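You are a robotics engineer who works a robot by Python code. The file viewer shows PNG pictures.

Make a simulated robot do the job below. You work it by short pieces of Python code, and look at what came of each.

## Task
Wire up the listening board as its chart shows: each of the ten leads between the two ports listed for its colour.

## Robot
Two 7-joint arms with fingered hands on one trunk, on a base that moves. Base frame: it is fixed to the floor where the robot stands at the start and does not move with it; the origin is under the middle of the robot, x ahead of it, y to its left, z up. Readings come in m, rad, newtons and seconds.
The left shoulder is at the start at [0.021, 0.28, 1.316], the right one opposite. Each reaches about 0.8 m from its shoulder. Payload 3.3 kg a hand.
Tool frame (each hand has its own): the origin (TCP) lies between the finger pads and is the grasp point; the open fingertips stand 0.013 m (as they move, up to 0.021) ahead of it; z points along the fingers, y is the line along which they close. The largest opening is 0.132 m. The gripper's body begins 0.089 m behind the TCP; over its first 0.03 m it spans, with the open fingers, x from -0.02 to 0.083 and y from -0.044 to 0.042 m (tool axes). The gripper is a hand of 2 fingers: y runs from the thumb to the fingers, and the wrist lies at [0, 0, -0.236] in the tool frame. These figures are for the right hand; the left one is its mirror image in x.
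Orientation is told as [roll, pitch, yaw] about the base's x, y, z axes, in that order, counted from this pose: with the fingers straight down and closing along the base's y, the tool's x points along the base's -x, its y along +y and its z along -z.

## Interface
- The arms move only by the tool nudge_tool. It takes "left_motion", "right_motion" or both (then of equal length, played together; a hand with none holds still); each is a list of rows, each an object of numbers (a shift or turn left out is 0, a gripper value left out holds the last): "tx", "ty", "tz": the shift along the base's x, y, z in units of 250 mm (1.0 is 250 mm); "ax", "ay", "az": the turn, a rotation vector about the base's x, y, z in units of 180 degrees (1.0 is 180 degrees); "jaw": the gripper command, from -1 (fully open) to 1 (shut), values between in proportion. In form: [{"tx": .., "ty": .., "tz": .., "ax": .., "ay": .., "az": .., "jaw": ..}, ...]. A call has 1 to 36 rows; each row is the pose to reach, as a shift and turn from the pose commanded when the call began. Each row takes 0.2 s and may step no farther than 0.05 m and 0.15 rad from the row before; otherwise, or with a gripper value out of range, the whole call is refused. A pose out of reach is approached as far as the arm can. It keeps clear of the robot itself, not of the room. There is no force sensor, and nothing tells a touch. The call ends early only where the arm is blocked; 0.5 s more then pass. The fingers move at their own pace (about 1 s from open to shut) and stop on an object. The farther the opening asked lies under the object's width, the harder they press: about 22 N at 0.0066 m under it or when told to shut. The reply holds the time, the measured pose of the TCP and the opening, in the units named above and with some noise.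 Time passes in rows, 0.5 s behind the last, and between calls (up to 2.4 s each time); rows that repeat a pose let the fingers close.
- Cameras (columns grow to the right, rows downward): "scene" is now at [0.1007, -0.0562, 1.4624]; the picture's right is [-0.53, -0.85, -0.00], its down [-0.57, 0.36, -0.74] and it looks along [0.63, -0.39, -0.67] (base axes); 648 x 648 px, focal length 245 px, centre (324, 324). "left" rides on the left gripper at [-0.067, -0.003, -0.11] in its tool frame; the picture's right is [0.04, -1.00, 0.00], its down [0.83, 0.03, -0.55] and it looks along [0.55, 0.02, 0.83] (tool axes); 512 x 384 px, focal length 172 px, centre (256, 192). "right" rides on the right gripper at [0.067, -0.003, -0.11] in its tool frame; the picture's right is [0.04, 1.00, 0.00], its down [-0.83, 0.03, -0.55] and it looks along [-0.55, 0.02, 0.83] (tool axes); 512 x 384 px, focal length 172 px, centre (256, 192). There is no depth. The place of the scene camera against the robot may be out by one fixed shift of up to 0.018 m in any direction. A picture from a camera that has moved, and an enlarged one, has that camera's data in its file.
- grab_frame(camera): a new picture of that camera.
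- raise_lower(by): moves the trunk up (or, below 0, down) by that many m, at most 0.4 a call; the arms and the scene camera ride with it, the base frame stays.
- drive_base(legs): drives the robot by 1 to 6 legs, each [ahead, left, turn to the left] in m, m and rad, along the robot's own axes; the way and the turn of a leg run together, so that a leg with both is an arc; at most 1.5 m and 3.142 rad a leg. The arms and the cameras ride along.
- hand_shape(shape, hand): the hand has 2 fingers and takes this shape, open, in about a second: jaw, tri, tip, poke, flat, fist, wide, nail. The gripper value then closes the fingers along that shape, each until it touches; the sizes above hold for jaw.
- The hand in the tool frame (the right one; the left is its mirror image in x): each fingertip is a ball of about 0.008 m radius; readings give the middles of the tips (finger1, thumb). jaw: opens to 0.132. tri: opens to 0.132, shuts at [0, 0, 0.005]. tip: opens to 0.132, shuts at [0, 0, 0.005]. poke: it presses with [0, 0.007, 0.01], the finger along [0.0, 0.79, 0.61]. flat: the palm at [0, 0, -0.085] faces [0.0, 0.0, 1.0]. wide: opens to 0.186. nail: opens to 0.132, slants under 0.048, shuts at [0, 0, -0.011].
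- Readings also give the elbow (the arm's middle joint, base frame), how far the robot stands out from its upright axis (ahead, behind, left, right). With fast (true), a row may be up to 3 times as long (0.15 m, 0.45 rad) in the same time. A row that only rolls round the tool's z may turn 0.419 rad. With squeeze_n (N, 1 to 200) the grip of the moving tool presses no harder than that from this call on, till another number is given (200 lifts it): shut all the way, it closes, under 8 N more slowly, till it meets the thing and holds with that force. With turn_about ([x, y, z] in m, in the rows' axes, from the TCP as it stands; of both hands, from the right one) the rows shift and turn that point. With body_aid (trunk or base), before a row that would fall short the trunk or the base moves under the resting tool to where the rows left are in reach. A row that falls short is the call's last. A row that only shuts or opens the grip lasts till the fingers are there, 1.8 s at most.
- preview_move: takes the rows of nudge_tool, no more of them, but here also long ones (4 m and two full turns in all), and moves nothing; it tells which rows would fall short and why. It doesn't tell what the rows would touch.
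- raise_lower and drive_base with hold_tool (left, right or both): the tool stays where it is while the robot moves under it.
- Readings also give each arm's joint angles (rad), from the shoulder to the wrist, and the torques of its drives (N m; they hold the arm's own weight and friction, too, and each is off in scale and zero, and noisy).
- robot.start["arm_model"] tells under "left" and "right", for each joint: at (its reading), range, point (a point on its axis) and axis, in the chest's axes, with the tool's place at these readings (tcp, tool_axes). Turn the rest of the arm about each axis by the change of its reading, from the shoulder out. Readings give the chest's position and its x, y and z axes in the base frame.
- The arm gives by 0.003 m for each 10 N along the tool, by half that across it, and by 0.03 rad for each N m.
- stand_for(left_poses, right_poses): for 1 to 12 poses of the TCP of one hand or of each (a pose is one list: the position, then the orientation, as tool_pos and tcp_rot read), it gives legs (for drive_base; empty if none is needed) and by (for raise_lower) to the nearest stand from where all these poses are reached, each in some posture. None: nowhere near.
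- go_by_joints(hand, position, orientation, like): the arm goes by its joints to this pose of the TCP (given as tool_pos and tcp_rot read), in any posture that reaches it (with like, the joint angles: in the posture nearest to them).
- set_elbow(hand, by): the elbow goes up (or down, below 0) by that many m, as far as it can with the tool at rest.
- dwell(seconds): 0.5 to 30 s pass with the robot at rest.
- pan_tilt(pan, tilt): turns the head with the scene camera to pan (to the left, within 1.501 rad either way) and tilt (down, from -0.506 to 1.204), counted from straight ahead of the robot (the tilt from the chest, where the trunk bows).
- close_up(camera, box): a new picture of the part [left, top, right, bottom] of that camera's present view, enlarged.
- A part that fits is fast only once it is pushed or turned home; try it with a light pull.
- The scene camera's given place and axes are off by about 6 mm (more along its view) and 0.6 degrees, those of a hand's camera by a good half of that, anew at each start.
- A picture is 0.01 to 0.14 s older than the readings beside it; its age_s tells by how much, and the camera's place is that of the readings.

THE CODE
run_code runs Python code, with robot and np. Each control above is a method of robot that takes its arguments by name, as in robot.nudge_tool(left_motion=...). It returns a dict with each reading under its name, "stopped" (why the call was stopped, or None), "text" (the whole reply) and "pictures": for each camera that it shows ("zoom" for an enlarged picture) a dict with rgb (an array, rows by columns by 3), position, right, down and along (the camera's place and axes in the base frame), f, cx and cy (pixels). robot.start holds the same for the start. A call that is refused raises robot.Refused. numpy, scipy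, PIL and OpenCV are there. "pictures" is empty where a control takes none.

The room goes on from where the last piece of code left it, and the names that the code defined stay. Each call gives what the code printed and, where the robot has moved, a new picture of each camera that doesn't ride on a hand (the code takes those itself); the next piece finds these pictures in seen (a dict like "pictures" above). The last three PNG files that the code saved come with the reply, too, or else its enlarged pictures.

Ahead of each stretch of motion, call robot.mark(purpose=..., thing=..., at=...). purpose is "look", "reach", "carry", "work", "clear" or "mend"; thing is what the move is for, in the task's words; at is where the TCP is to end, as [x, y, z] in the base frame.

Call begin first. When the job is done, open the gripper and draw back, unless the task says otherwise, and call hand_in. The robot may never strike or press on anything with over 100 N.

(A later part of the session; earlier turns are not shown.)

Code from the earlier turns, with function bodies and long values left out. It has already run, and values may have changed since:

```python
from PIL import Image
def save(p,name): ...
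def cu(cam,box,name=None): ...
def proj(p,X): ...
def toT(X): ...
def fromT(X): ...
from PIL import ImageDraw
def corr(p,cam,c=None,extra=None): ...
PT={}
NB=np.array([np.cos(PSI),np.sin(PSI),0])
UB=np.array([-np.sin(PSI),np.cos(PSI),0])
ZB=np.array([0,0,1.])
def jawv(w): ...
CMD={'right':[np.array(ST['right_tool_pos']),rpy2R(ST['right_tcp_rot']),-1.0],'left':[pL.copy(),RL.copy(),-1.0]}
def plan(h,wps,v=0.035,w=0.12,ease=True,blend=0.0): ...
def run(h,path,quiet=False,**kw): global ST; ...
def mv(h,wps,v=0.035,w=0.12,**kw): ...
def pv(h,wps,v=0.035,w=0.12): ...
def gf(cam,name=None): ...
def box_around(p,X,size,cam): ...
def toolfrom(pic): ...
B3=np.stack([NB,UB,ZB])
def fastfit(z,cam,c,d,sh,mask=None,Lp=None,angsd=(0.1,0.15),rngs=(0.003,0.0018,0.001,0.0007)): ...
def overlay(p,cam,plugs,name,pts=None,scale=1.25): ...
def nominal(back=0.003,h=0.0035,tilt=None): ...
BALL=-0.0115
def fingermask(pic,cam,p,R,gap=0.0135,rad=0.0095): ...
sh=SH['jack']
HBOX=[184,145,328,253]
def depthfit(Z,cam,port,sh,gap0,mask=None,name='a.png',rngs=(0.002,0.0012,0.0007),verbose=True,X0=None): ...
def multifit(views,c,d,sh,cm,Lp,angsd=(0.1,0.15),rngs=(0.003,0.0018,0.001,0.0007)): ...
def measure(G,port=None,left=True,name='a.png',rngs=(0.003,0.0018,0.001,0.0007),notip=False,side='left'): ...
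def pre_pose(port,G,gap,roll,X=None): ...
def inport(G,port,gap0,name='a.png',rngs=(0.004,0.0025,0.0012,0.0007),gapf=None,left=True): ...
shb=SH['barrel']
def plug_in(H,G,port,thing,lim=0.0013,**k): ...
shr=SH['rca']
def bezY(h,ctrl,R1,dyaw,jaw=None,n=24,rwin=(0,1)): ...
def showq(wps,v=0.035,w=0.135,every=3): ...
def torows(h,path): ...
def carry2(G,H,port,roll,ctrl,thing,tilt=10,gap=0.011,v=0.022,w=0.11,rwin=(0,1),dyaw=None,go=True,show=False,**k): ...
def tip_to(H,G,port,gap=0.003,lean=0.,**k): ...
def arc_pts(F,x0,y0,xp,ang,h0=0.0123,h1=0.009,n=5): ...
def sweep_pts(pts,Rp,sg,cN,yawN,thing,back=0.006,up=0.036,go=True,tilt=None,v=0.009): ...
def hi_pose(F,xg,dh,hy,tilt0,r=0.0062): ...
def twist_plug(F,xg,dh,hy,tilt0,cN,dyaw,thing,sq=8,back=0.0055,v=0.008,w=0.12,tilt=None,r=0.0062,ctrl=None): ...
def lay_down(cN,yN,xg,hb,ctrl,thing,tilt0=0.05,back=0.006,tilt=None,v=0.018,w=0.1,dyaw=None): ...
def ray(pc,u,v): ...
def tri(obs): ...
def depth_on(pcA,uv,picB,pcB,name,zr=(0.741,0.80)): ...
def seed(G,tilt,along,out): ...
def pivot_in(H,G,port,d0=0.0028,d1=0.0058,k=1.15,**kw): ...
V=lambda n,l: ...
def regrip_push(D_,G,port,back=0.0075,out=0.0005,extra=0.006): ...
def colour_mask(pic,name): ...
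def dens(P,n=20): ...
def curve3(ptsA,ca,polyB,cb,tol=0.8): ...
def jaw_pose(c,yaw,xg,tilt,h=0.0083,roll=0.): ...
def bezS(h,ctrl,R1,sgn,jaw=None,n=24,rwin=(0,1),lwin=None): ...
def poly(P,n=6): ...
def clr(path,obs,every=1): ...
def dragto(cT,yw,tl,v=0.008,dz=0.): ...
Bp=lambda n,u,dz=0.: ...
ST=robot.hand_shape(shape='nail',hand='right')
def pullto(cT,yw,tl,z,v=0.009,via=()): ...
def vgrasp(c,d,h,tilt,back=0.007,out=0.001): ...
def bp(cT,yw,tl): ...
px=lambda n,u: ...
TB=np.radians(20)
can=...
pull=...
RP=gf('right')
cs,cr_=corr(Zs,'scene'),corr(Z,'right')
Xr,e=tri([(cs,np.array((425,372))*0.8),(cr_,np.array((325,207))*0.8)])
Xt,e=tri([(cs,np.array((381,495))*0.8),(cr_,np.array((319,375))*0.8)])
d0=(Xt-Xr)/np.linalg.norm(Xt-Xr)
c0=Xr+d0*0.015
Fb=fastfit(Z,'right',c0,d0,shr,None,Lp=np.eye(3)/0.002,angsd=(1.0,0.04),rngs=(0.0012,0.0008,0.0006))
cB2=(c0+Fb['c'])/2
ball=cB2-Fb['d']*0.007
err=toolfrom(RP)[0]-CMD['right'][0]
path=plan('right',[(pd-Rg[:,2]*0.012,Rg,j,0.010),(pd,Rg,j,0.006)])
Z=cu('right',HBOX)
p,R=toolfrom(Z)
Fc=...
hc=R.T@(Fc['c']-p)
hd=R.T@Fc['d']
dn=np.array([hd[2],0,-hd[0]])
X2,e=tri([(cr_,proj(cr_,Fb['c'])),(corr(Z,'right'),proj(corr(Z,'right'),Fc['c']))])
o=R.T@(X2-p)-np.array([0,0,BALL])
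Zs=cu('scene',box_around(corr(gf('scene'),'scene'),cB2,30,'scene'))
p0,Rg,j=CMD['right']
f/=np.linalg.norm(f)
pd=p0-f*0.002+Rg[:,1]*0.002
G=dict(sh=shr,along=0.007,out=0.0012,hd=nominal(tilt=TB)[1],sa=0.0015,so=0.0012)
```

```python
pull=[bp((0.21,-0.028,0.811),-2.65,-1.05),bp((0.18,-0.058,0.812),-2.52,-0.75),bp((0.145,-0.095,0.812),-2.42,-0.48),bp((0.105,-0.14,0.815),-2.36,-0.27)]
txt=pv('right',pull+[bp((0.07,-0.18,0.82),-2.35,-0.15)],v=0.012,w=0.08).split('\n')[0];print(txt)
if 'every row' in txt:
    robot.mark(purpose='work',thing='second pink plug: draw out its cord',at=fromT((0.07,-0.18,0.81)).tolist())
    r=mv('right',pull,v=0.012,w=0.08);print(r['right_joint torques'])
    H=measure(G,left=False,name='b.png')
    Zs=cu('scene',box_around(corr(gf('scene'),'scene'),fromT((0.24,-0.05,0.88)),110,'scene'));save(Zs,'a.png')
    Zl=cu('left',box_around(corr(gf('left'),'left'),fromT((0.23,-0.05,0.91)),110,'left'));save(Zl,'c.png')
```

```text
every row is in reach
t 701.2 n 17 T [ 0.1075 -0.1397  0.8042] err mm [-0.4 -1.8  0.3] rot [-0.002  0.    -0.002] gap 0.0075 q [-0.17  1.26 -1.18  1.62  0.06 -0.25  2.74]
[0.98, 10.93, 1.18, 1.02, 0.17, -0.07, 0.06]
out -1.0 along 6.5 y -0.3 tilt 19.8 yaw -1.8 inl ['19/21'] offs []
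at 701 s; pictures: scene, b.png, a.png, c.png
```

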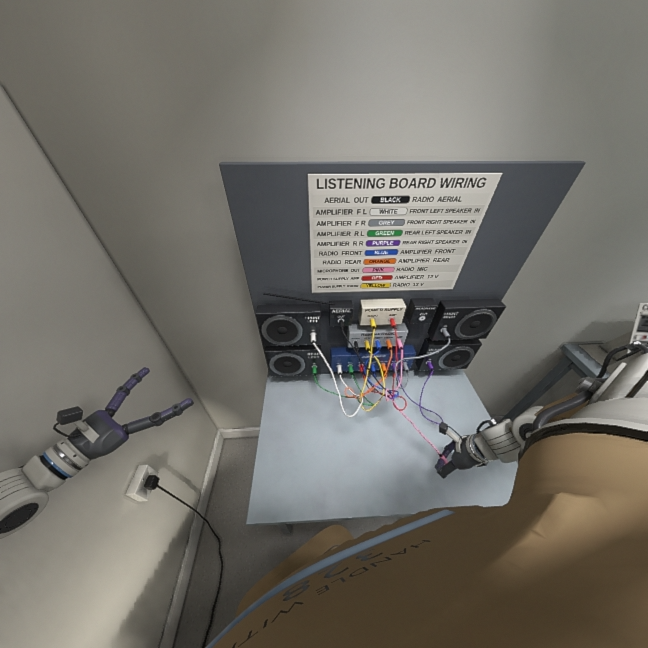

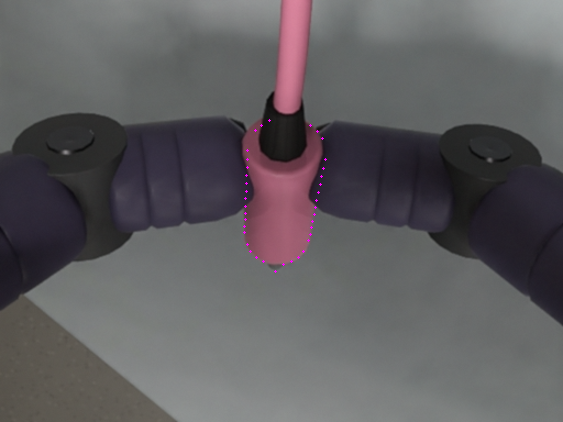

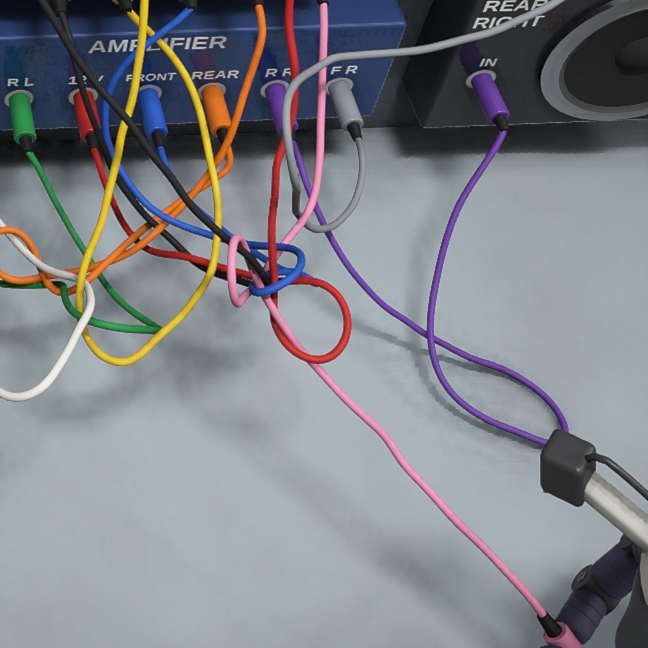

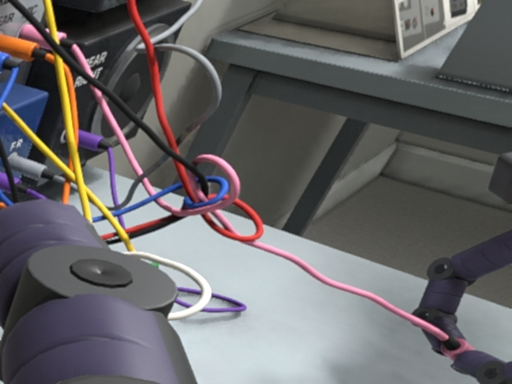

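```python
cs,cl=corr(Zs,'scene'),corr(Zl,'left')
curve3([(520,20),(450,45),(370,52),(310,70),(287,120),(297,200)],cs,[(198,0),(185,18),(160,42),(165,47),(200,56),(217,90),(200,130),(160,165),(130,185)],cl)
G['along'],G['out']=H['along'],H['out']
ct=[lambda p0,pi:fromT((0.045,-0.21,0.83)),lambda p0,pi:fromT((0.17,-0.25,1.06)),lambda p0,pi:pi-NB*0.12-UB*0.02+ZB*0.025]
carry2(G,H,'mic',0.5,ct,'pink plug to MICROPHONE OUT',tilt=17,rwin=(0.12,0.9),w=0.12,dyaw=2.36,show=True,go=False)
Gq=dict(sh=shr,hd=nominal(tilt=np.radians(17))[1]);Gq['hc']=np.array([0,0,BALL])+Gq['hd']*0.0065
pi_,Ri_=pre_pose('mic',Gq,0.011,0.5);p0=CMD['right'][0]
wq=bezY('right',[f(p0,pi_) for f in ct]+[pi_],Ri_,2.36,rwin=(0.12,0.9));pth=plan('right',wq,0.022,0.12)
clr(pth+[(pi_+NB*0.024,Ri_,1)],can)
print([round(float(np.linalg.norm(toT(p)-[0.25,-0.015,0.92])),3) for p,R,j in pth[::2]])
```

```text
(520, 20) [([0.346, -0.161, 0.985], np.float64(0.0))]
(450, 45) [([0.344, -0.127, 0.97], np.float64(0.0))]
(370, 52) [([0.317, -0.068, 1.001], np.float64(0.0))]
(310, 70) [([0.315, -0.04, 0.991], np.float64(0.0))]
(287, 120) [([0.283, -0.019, 0.994], np.float64(0.2))]
(297, 200) [([0.271, -0.03, 0.945], np.float64(0.2))]
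0 [ 0.101 -0.146  0.808] [-0.22  1.28 -1.15  1.62  0.07 -0.24  2.73] 0.0000 max n 0.150 min z 0.808
3 [ 0.094 -0.18   0.852] [-0.31  1.46 -1.15  1.75  0.11 -0.21  2.63] 0.0000 max n 0.150 min z 0.850
6 [ 0.111 -0.197  0.903] [-0.22  1.66 -1.21  1.9   0.04 -0.23  2.38] 0.0000 max n 0.177 min z 0.895
9 [ 0.141 -0.201  0.955] [-0.1   1.83 -1.23  2.03 -0.03 -0.23  2.1 ] 0.0000 max n 0.210 min z 0.942
12 [ 0.18  -0.194  1.001] [ 0.01  1.95 -1.21  2.08 -0.09 -0.19  1.8 ] 0.0000 max n 0.242 min z 0.983
15 [ 0.225 -0.177  1.036] [ 0.11  2.   -1.16  2.05 -0.13 -0.08  1.49] 0.0000 max n 0.272 min z 1.012
18 [ 0.272 -0.156  1.055] [ 0.17  1.95 -1.08  1.91 -0.16  0.11  1.16] 0.0000 max n 0.299 min z 1.027
21 [ 0.324 -0.133  1.059] [ 0.15  1.78 -0.87  1.62 -0.3   0.38  0.79] 0.0000 max n 0.328 min z 1.026
24 [ 0.376 -0.119  1.052] [ 0.32  1.44 -0.52  1.26 -0.92  0.33  0.37] 0.0000 max n 0.377 min z 1.019
24 [ 0.376 -0.119  1.052] [ 0.32  1.44 -0.52  1.26 -0.92  0.33  0.37] 0.0000 max n 0.377 min z 1.019
every row is in reach
125(2) 136(2) 146(2) 153(2) 162(2) 173(2) 185(2) 176(4) 162(4) 150(4) 140(4) 133(4) 128(4) 124(2) 117(2) 112(2) 107(2) 104(2) 98(0) 87(1) 71(3) 54(3) 42(3) 36(3) 36(3) 36(5)
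[0.227, 0.238, 0.236, 0.23, 0.222, 0.215, 0.209, 0.203, 0.199, 0.196, 0.196, 0.201, 0.21]
at 701 s; pictures: scene
```

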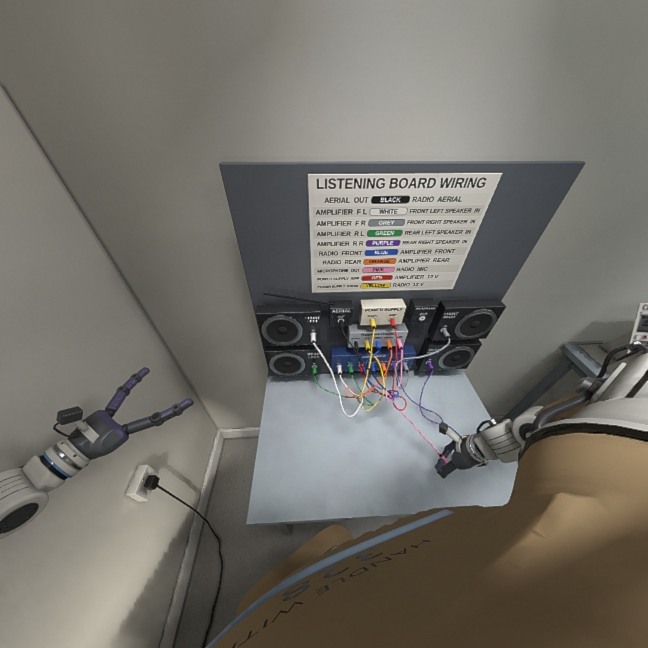

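```python
Hn=carry2(G,H,'mic',0.5,ct,'pink plug to MICROPHONE OUT',tilt=17,rwin=(0.12,0.9),w=0.12,dyaw=2.36)
print(ST['right_joint torques']);save(gf('right'),'b.png')
Zs=cu('scene',box_around(corr(gf('scene'),'scene'),fromT((0.32,-0.07,0.96)),110,'scene'));save(Zs,'c.png')
```

```text
every row is in reach
t 706.6 n 25 T [ 0.3778 -0.12    1.051 ] err mm [ 1.7 -1.7 -1.4] rot [-0.001 -0.002 -0.003] gap 0.0074 q [-0.74  1.83 -0.12  1.39 -0.12  0.51  0.89]
wrist room at home [34. 75.]
out 0.0 along 7.6 y -0.3 tilt 14.8 yaw -1.7 inl ['27/33', '34/39'] offs [ 0.  -0.5]
   ring 43 [-1.  -0.5] ringL 48 [4.  0.6] dir [-0.048  0.022] tip [-8.6 -0.7 -3.6]
[6.36, 9.67, 3.97, -2.16, 0.95, -0.11, 0.08]
at 707 s; pictures: scene, a.png, b.png, c.png
```

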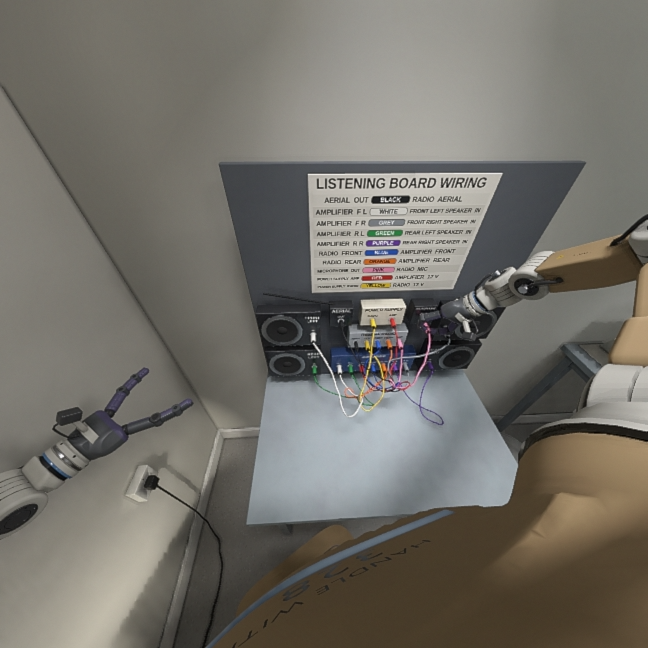

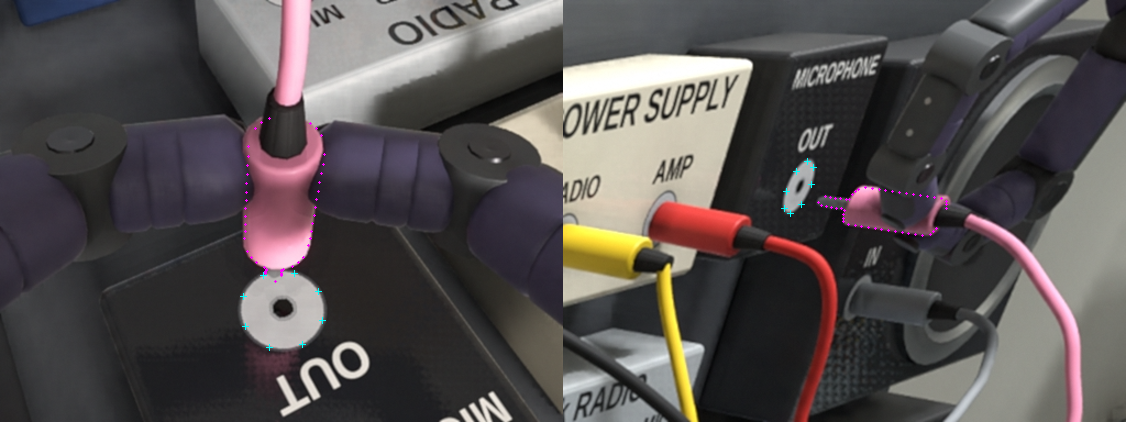

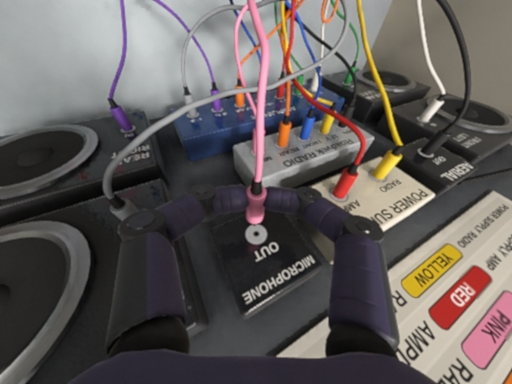

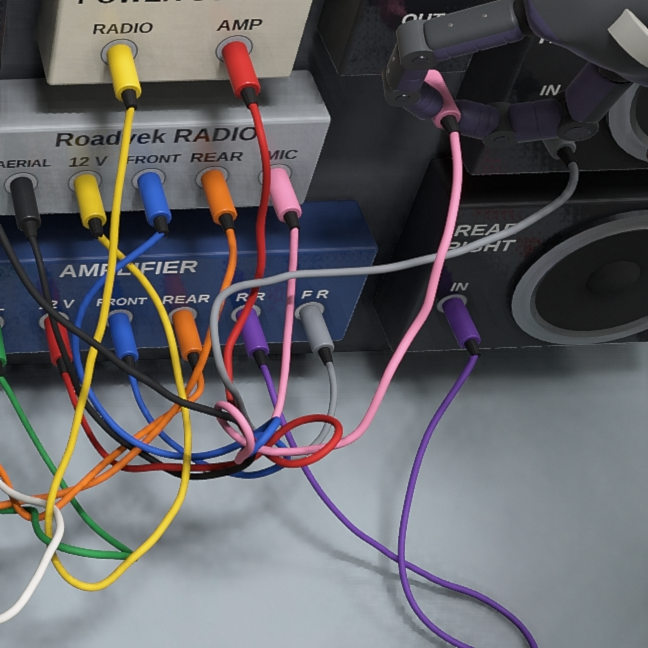

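```python
H,D_=plug_in(Hn,G,'mic','pink plug into MICROPHONE OUT')
```

```text
t 708.1 n 2 T [ 0.3793 -0.1196  1.0548] err mm [-0.6  0.6 -1.9] rot [ 0.001 -0.006 -0.002] gap 0.0074 q [-0.82  1.86 -0.06  1.33 -0.11  0.6   0.89]
out 0.1 along 7.6 y -0.3 tilt 14.1 yaw -2.0 inl ['15/19', '32/39'] offs [ 0.1 -0.5]
   ring 33 [-0.7  0. ] ringL 48 [4.8 0.6] dir [-0.008  0.011] tip [-4.7 -0.2  1.8]
t 709.6 n 6 T [ 0.3931 -0.1203  1.054 ] err mm [-1.3  0.2 -1.3] rot [ 0.006  0.003 -0.002] gap 0.0074 q [-0.99  1.9   0.06  1.22 -0.06  0.68  0.94]
torques [8.74, 8.07, 4.06, -4.04, 1.31, -0.9, 0.0]
mic gap 4.8 mm port off [-0.5  0.7] inl body 13/21 ring 34/34
   in hand: out 1.1 along 8.6 y -0.0 tilt 13.6
   side: mic gap 6.9 mm port off [5.1 0.8] inl body 19/26 ring 40/40
t 710.9 n 3 T [ 0.4    -0.1205  1.0532] err mm [-4.   1.2 -2.1] rot [ 0.006  0.004 -0.002] gap 0.0074 q [-1.08  1.92  0.12  1.16 -0.04  0.71  0.97]
torques [9.82, 8.29, 5.33, -7.03, 1.86, -2.03, 0.09]
mic gap -1.3 mm port off [-0.8  0.1] inl body 17/20 ring 34/34
   in hand: out 0.2 along 7.2 y -0.1 tilt 13.6
   side: mic gap 0.0 mm port off [4.8 0.7] inl body 22/28 ring 29/29
at 711 s; pictures: scene, a.png, b.png
```

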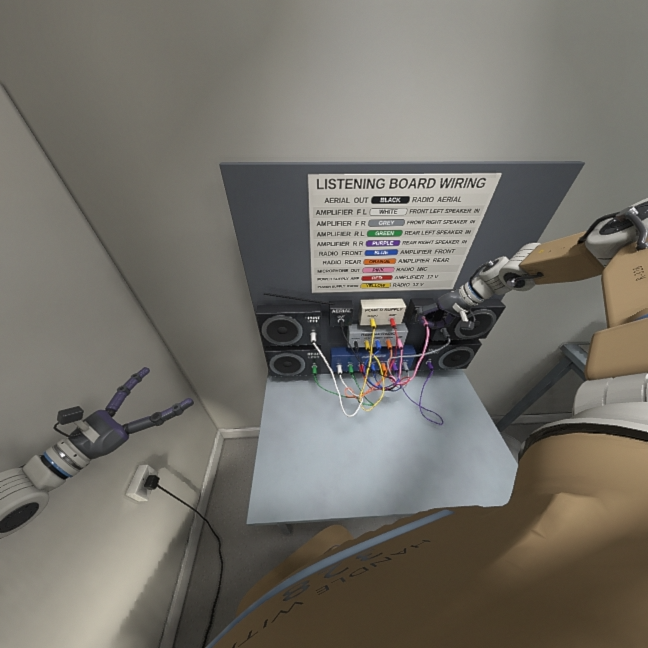

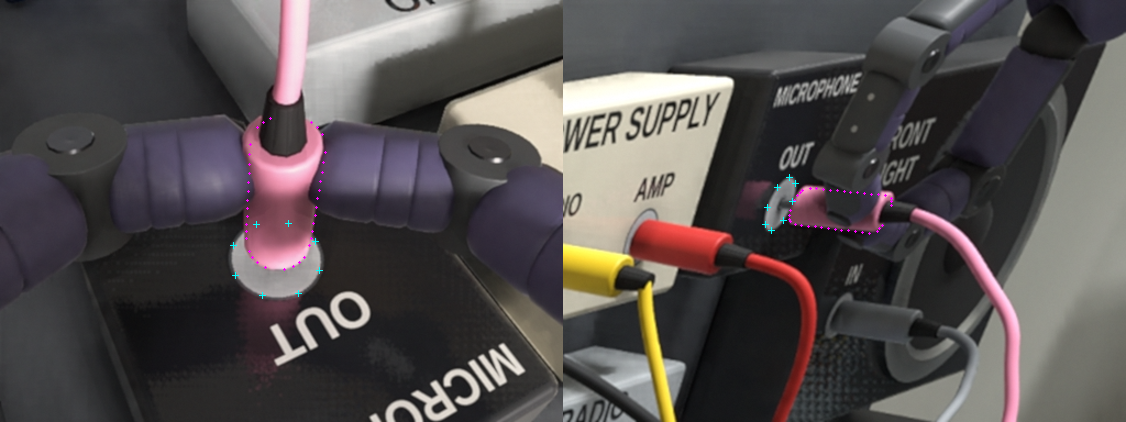

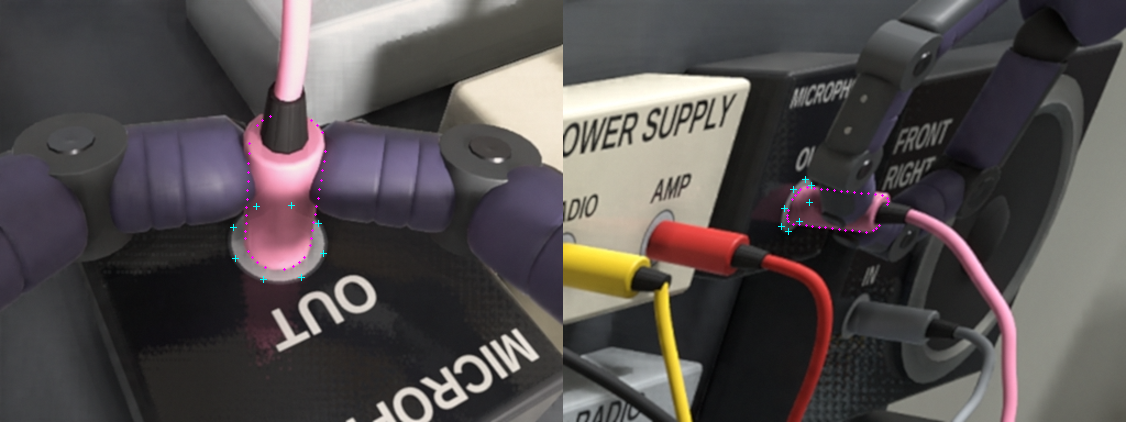

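```python
p0,R0_,_=CMD['right'];r=run('right',[(p0-NB*0.0035,R0_,1.0),(p0-NB*0.007,R0_,1.0)]);print(r['right_joint torques'])
D_=inport(G,'mic',0.0,name='b.png',rngs=(0.002,0.001,0.0007))
```

```text
t 711.6 n 2 T [ 0.3979 -0.1198  1.0525] err mm [ 0.8 -0.  -2.8] rot [ 0.005 -0.    -0.002] gap 0.0068 q [-1.02  1.91  0.08  1.19 -0.05  0.69  0.95]
[7.24, 7.04, 2.69, -2.51, 0.48, 0.29, 0.03]
mic gap -1.5 mm port off [-1.4  0.3] inl body 17/22 ring 34/34
   in hand: out 0.6 along 8.6 y -0.3 tilt 13.9
   side: mic gap -2.2 mm port off [1.1 0.4] inl body 22/28 ring 26/28
at 712 s; pictures: scene, b.png
```

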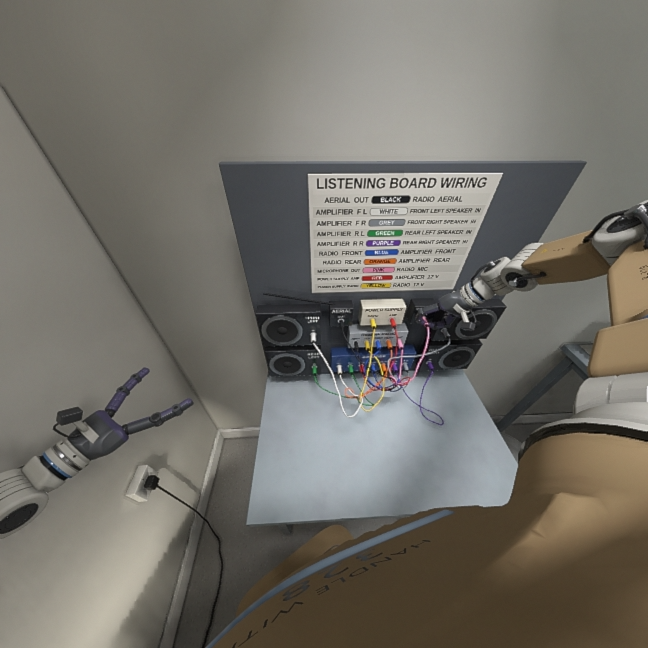

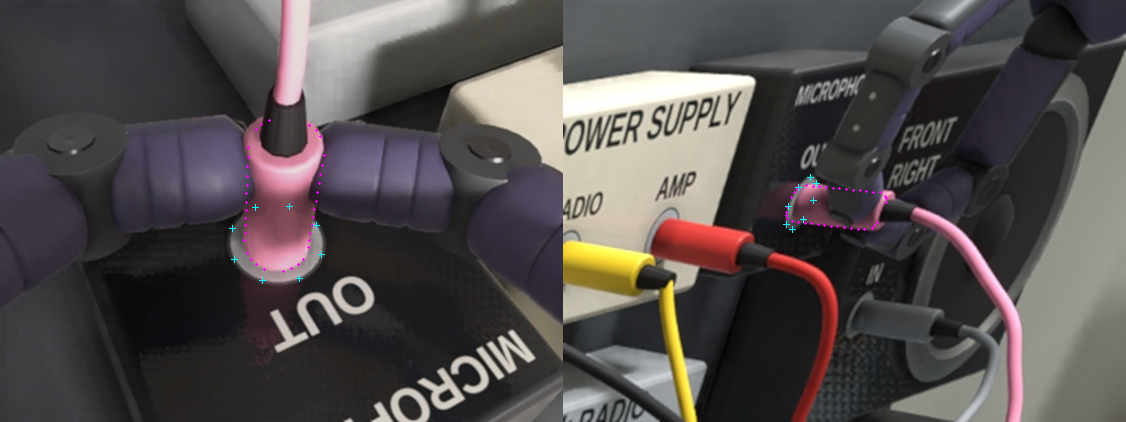

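```python
jr=jawv(0.021);p0,R0_,_=CMD['right'];p1=p0+NB*0.0015
a=p1-R0_[:,2]*0.028-NB*0.012;b=a-NB*0.04+ZB*0.018;fin=fromT((0.24,-0.15,1.12))
path=[(p1,R0_,jr),(p1,R0_,jr),(p1-R0_[:,2]*0.006-NB*0.002,R0_,jr),(p1-R0_[:,2]*0.016-NB*0.006,R0_,jr),(a,R0_,jr),((a+b)/2,R0_,jr),(b,R0_,jr)]+[(b+(fin-b)*s,R0_,j) for s,j in ((0.27,0.3),(0.55,-0.3),(0.8,-1.0),(0.95,-1.0),(1.0,-1.0))]
txt=robot.preview_move(right_motion=torows('right',path))['text'].split('\n')[0];print(txt)
if 'every row' in txt:
    robot.mark(purpose='clear',thing='pink plug in MICROPHONE OUT',at=fin.tolist())
    r=run('right',path)
    save(gf('right'),'b.png')
    Zs=cu('scene',box_around(corr(gf('scene'),'scene'),fromT((0.41,0.0,0.95)),170,'scene'));save(Zs,'a.png')
    Zl=cu('left',box_around(corr(gf('left'),'left'),fromT((0.39,0.03,0.96)),150,'left'));save(Zl,'c.png')
```

```text
every row is in reach
t 715.1 n 12 T [ 0.24   -0.1518  1.12  ] err mm [-0.7 -1.6  0. ] rot [ 0.006  0.002 -0.002] gap 0.131 q [ 0.21  2.15 -1.22  1.92  0.04  0.51  0.82]
at 715 s; pictures: scene, b.png, a.png, c.png
```

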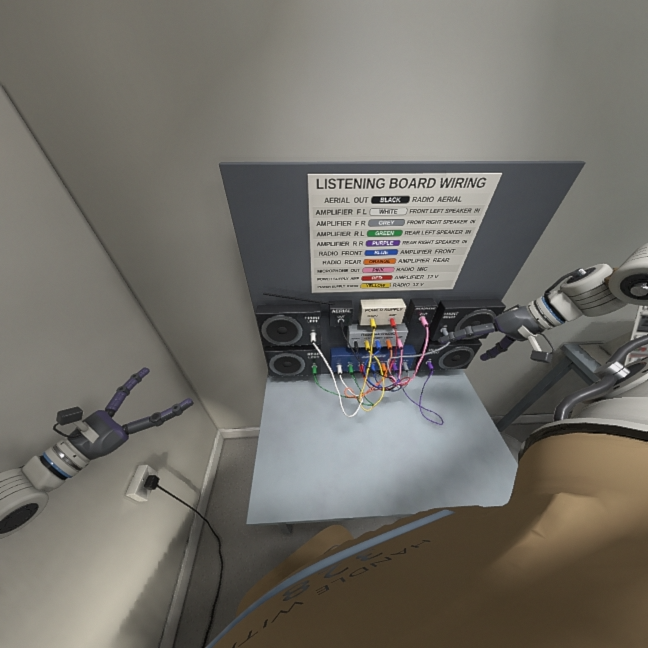

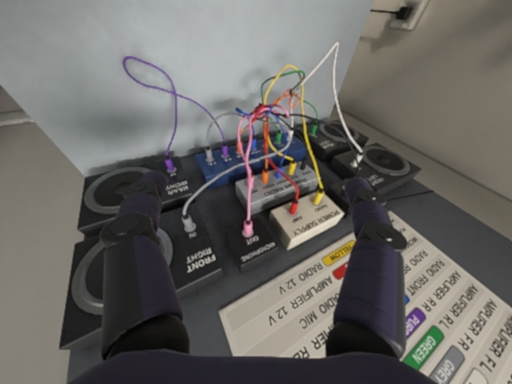

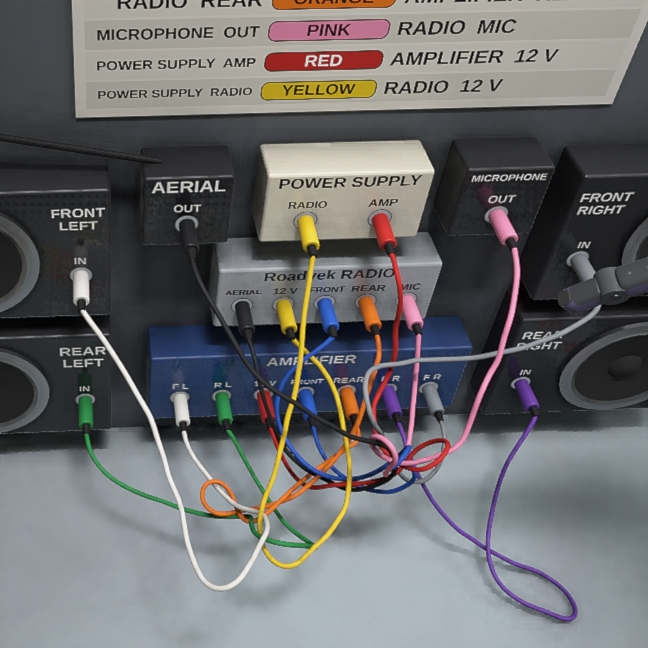

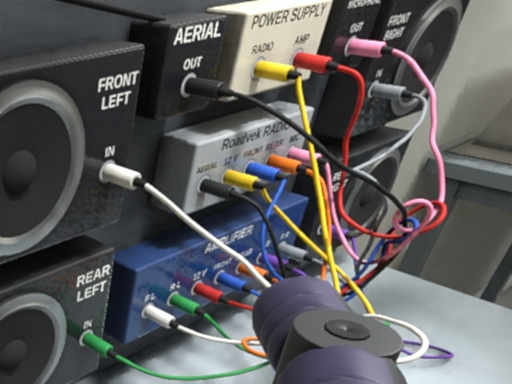

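```python
import io,contextlib
SH={'aerial':sh,'rAER':sh,'aFL':sh,'FL':sh,'aFR':sh,'FR':sh,'aRL':sh,'RL':sh,'aRR':sh,'RR':sh,'rFRONT':shr,'aFRONT':shr,'rREAR':shr,'aREAR':shr,'mic':shr,'rMIC':shr,'psamp':shb,'a12':shb,'psradio':shb,'r12':shb}
sheets={}
for cam,size in (('right',40),('left',36),('scene',30)):
    base=gf(cam);tiles=[]
    for port,s_ in SH.items():
        try:
            Z=cu(cam,box_around(corr(base,cam),PT[port]-NB*0.015,size,cam))
            with contextlib.redirect_stdout(io.StringIO()) as f:D=depthfit(Z,cam,port,s_,0.0,None,None,(0.003,0.002,0.001))
            sheets.setdefault(port,[]).append(cam[0]+' '+f.getvalue().strip().split('gap')[1].replace('port off','').replace('inl ',''))
            im=Image.fromarray(np.asarray(Z['rgb']).astype(np.uint8));w,h=im.size;m=min(w,h);im=im.crop(((w-m)//2,(h-m)//2,(w+m)//2,(h+m)//2)).resize((240,240));ImageDraw.Draw(im).text((3,3),port,fill=(255,255,0));tiles.append(im)
        except Exception as e:print(port,cam,e);tiles.append(Image.new('RGB',(240,240)))
    S=Image.new('RGB',(1200,960))
    for i,t in enumerate(tiles):S.paste(t,(i%5*240,i//5*240))
    S.save({'right':'a.png','left':'b.png','scene':'c.png'}[cam])
for k,v in sheets.items():print(k.ljust(8),' | '.join(v))
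```

```text
aerial   r  -1.8 mm  [ 0.4 -0.1] body 6/20 ring 2/7 | l  -0.3 mm  [2.4 2. ] body 28/37 ring 27/29 | s  -0.2 mm  [0.  0.3] body 20/29 ring 31/31
rAER     r  -0.5 mm  [-0.4  1.8] body 31/32 ring 22/25 | l  -1.1 mm  [1.4 1.9] body 29/36 ring 11/26 | s  -0.4 mm  [0.1 0.1] body 25/38 ring 23/27
aFL      r  0.1 mm  [-0.8  2.5] body 22/28 ring 16/21 | l  -0.0 mm  [3.  3.3] body 30/37 ring 24/24 | s  -0.1 mm  [0.1 0.3] body 32/38 ring 26/26
FL       r  -0.1 mm  [-1.   2.1] body 17/34 ring 20/22 | l  -0.5 mm  [2.2 2.4] body 20/38 ring 27/28 | s  -0.2 mm  [0.  0.5] body 30/38 ring 29/29
aFR      r  -0.0 mm  [-0.   1.9] body 23/37 ring 26/26 | l  1.9 mm  [3.4 3. ] body 12/29 ring 16/21 | s  -0.4 mm  [0.1 0.1] body 17/37 ring 26/26
FR       r  0.0 mm  [-0.1  1.6] body 11/37 ring 30/36 | l  -0.3 mm  [3.9 2.5] body 22/38 ring 27/27 | s  -3.1 mm  [0.4 0.4] body 5/28 ring 24/26
aRL      r  -0.4 mm  [-0.6  2.4] body 37/38 ring 24/24 | l  -0.4 mm  [3.1 3.2] body 34/38 ring 25/25 | s  -0.5 mm  [0.2 0.4] body 32/38 ring 25/25
RL       r  -0.2 mm  [-1.5  2.9] body 28/37 ring 24/24 | l  -0.2 mm  [2.4 3.5] body 25/38 ring 25/25 | s  -0.1 mm  [-0.2  0.7] body 32/38 ring 26/26
aRR      r  -0.4 mm  [-0.3  2.2] body 32/37 ring 24/24 | l  -0.4 mm  [3.8 3.2] body 25/30 ring 20/21 | s  -0.3 mm  [0.2 0.4] body 26/34 ring 19/23
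RR       r  -0.3 mm  [-0.   2.3] body 24/37 ring 25/28 | l  2.4 mm  [5.3 3.4] body 17/30 ring 19/28 | s  -0.3 mm  [0.5 0.6] body 30/38 ring 25/25
rFRONT   r  -0.5 mm  [-0.3  1.8] body 15/34 ring 29/30 | l  -1.0 mm  [1.8 2.2] body 25/38 ring 10/15 | s  -0.7 mm  [0.2 0.2] body 24/38 ring 24/28
aFRONT   r  -0.3 mm  [-0.1  2.5] body 21/31 ring 14/26 | l  -0.1 mm  [3.4 3.5] body 30/38 ring 25/26 | s  -0.3 mm  [0.2 0.4] body 14/33 ring 16/20
rREAR    r  -0.4 mm  [-0.4  1.7] body 10/38 ring 28/29 | l  -1.0 mm  [2.2 2.3] body 22/37 ring 10/14 | s  -0.7 mm  [0.1 0.2] body 27/38 ring 22/27
aREAR    r  -0.1 mm  [-0.2  2.3] body 16/36 ring 21/23 | l  -0.4 mm  [3.5 3.3] body 20/34 ring 13/19 | s  -0.7 mm  [0.3 0.3] body 28/38 ring 19/26
mic      r  -1.0 mm  [-0.4  1.3] body 10/37 ring 34/35 | l  -0.4 mm  [3.5 1.9] body 15/36 ring 27/28 | s  -0.2 mm  [0.3 0.3] body 7/38 ring 31/31
rMIC     r  -0.7 mm  [-0.2  1.6] body 5/36 ring 20/30 | l  -1.2 mm  [1.6 2. ] body 12/32 ring 6/12 | s  0.1 mm  [0.2 0.1] body 10/35 ring 11/27
psamp    r  0.8 mm  [-1.2  1.5] body 10/36 ring 19/35 | l  -2.0 mm  [0.1 0.7] body 14/34 ring 7/23 | s  0.6 mm  [0.8 0.6] body 14/37 ring 19/36
a12      r  -1.0 mm  [-0.5  2.3] body 17/30 ring 24/24 | l  -0.3 mm  [3.3 3.3] body 32/38 ring 26/26 | s  -0.7 mm  [0.1 0.2] body 32/36 ring 19/25
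psradio  r  1.0 mm  [-1.1  1.8] body 12/38 ring 23/35 | l  -0.6 mm  [2.8 1.5] body 19/37 ring 18/28 | s  0.3 mm  [0.8 0.7] body 17/37 ring 20/36
r12      r  -0.4 mm  [-0.3  1.9] body 13/38 ring 24/28 | l  -1.9 mm  [0.5 1.8] body 16/38 ring 4/17 | s  -0.7 mm  [0.  0.2] body 22/38 ring 23/28
at 715 s; pictures: a.png, b.png, c.png
```

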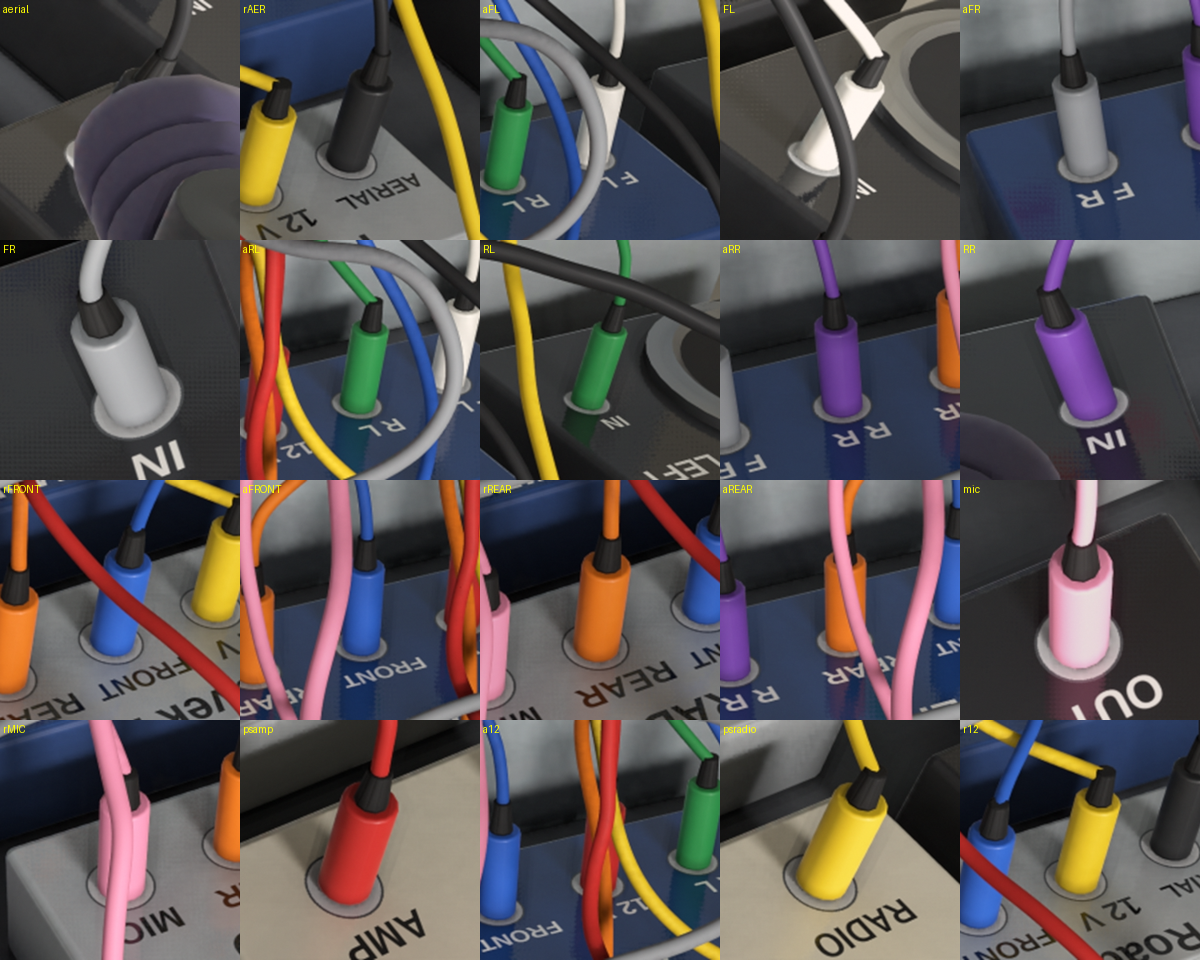

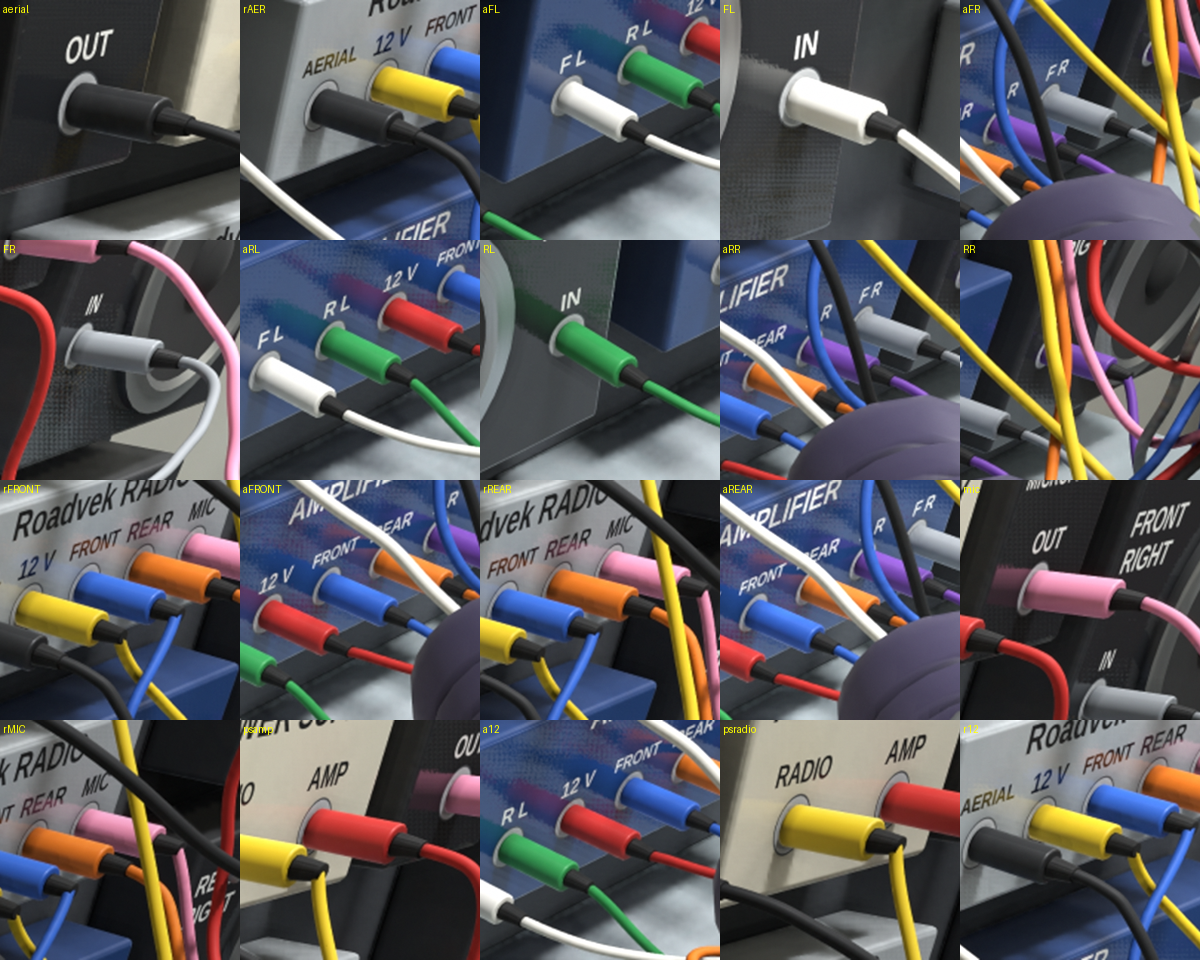

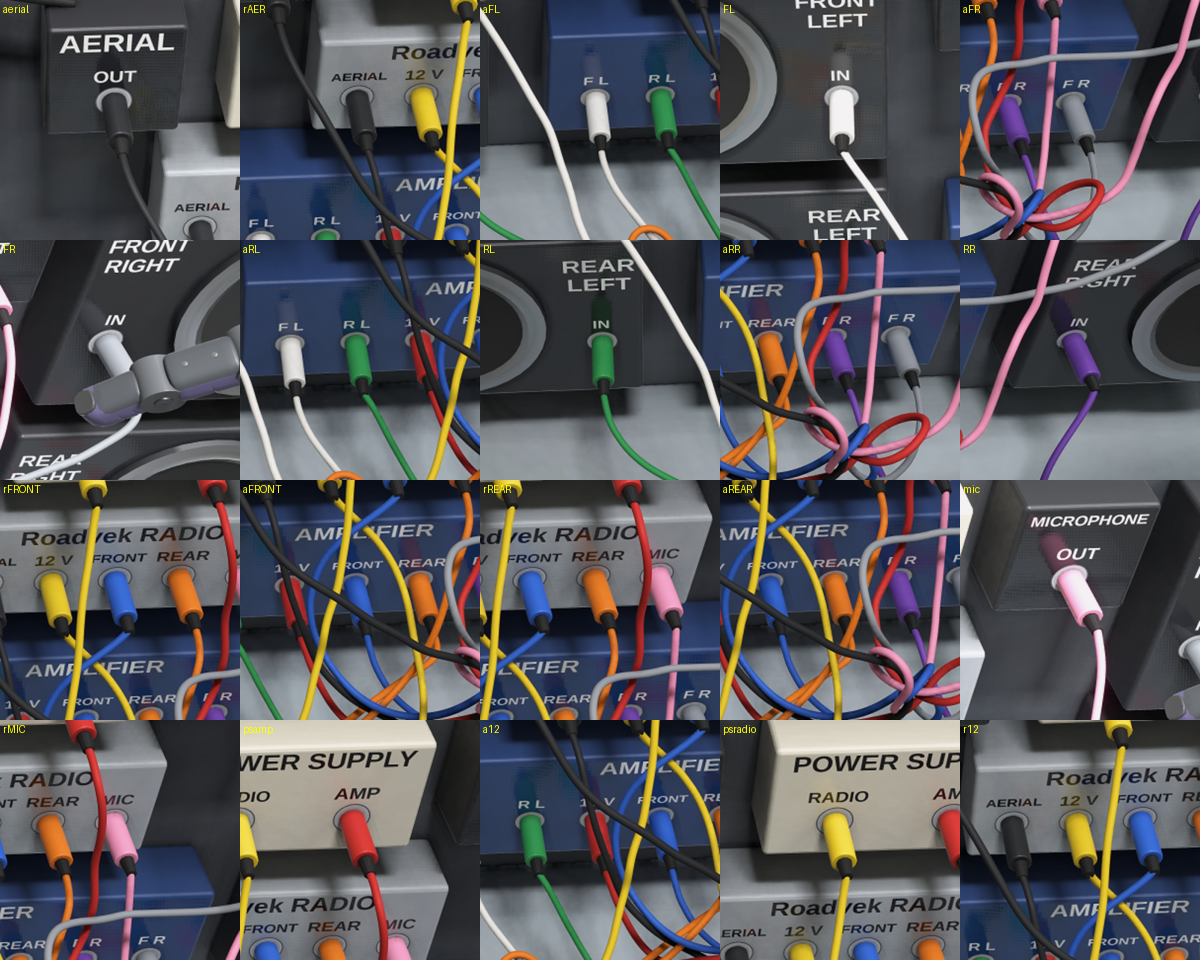

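```python
bs,bl,br=gf('scene'),gf('left'),gf('right')
for port in ('psradio','psamp','r12','rREAR','mic'):
    c=PT[port]-NB*0.015;V=[]
    for cam,base,size in (('right',br,40),('left',bl,36),('scene',bs,30)):
        Z=cu(cam,box_around(corr(base,cam),c,size,cam));V.append((Z,corr(Z,cam),None,None))
    s_=SH[port];F=multifit(V,c,NB,[s_[0],s_[1],s_[2],1e-4],c,np.eye(3)/0.004,angsd=(0.005,0.005),rngs=(0.003,0.002,0.0012,0.0008))
    print(port,np.round(B3@(F['c']-c)*1000,1),F['inl'])
save(cu('scene',[300,165,510,300]),'a.png');save(cu('scene',[245,290,505,440]),'b.png')
```

```text
psradio [-0.2  1.   0.8] ['17/34', '14/33', '22/37']
psamp [ 0.4  0.5 -0.1] ['13/32', '7/29', '22/37']
r12 [0.4 0.3 1.5] ['24/38', '13/32', '25/35']
rREAR [0.4 0.3 1.1] ['17/37', '9/27', '26/35']
mic [ 1.6 -0.1  0.7] ['13/37', '16/35', '6/28']
at 715 s; pictures: a.png, b.png
```

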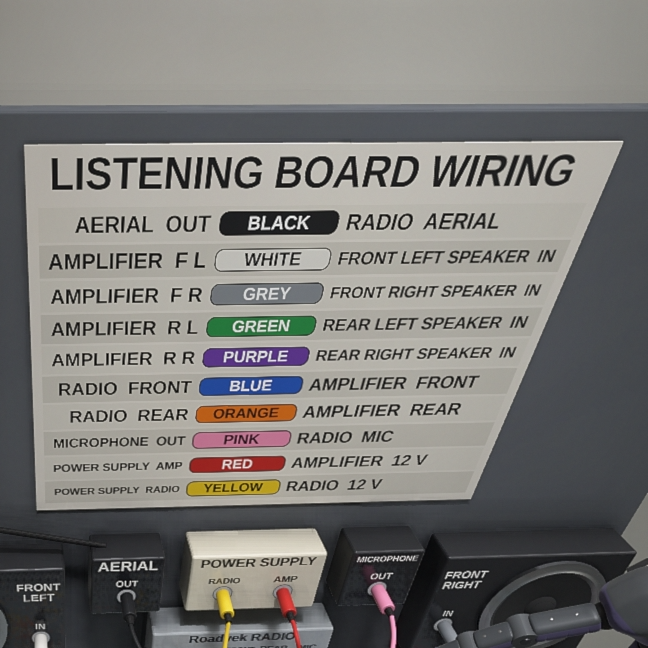

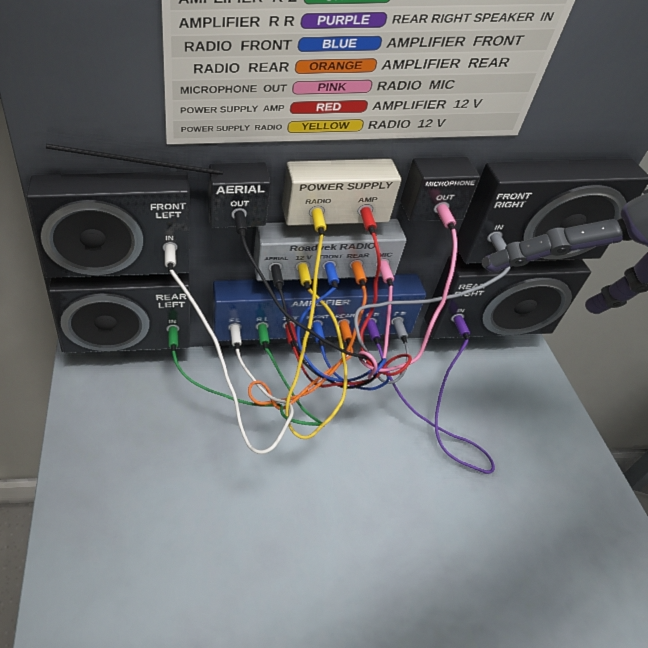

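```python
r = robot.grab_frame(camera="scene")
from PIL import Image
im = Image.fromarray(r["pictures"]["scene"]["rgb"]).resize((1296,1296), Image.LANCZOS)
im.save("final_scene.png")
r2 = robot.grab_frame(camera="right")
Image.fromarray(r2["pictures"]["right"]["rgb"]).resize((1024,768), Image.LANCZOS).save("final_right.png")
print(r["text"][:1500])
```

```text
taken
at 715 s; pictures: final_scene.png, final_right.png
```

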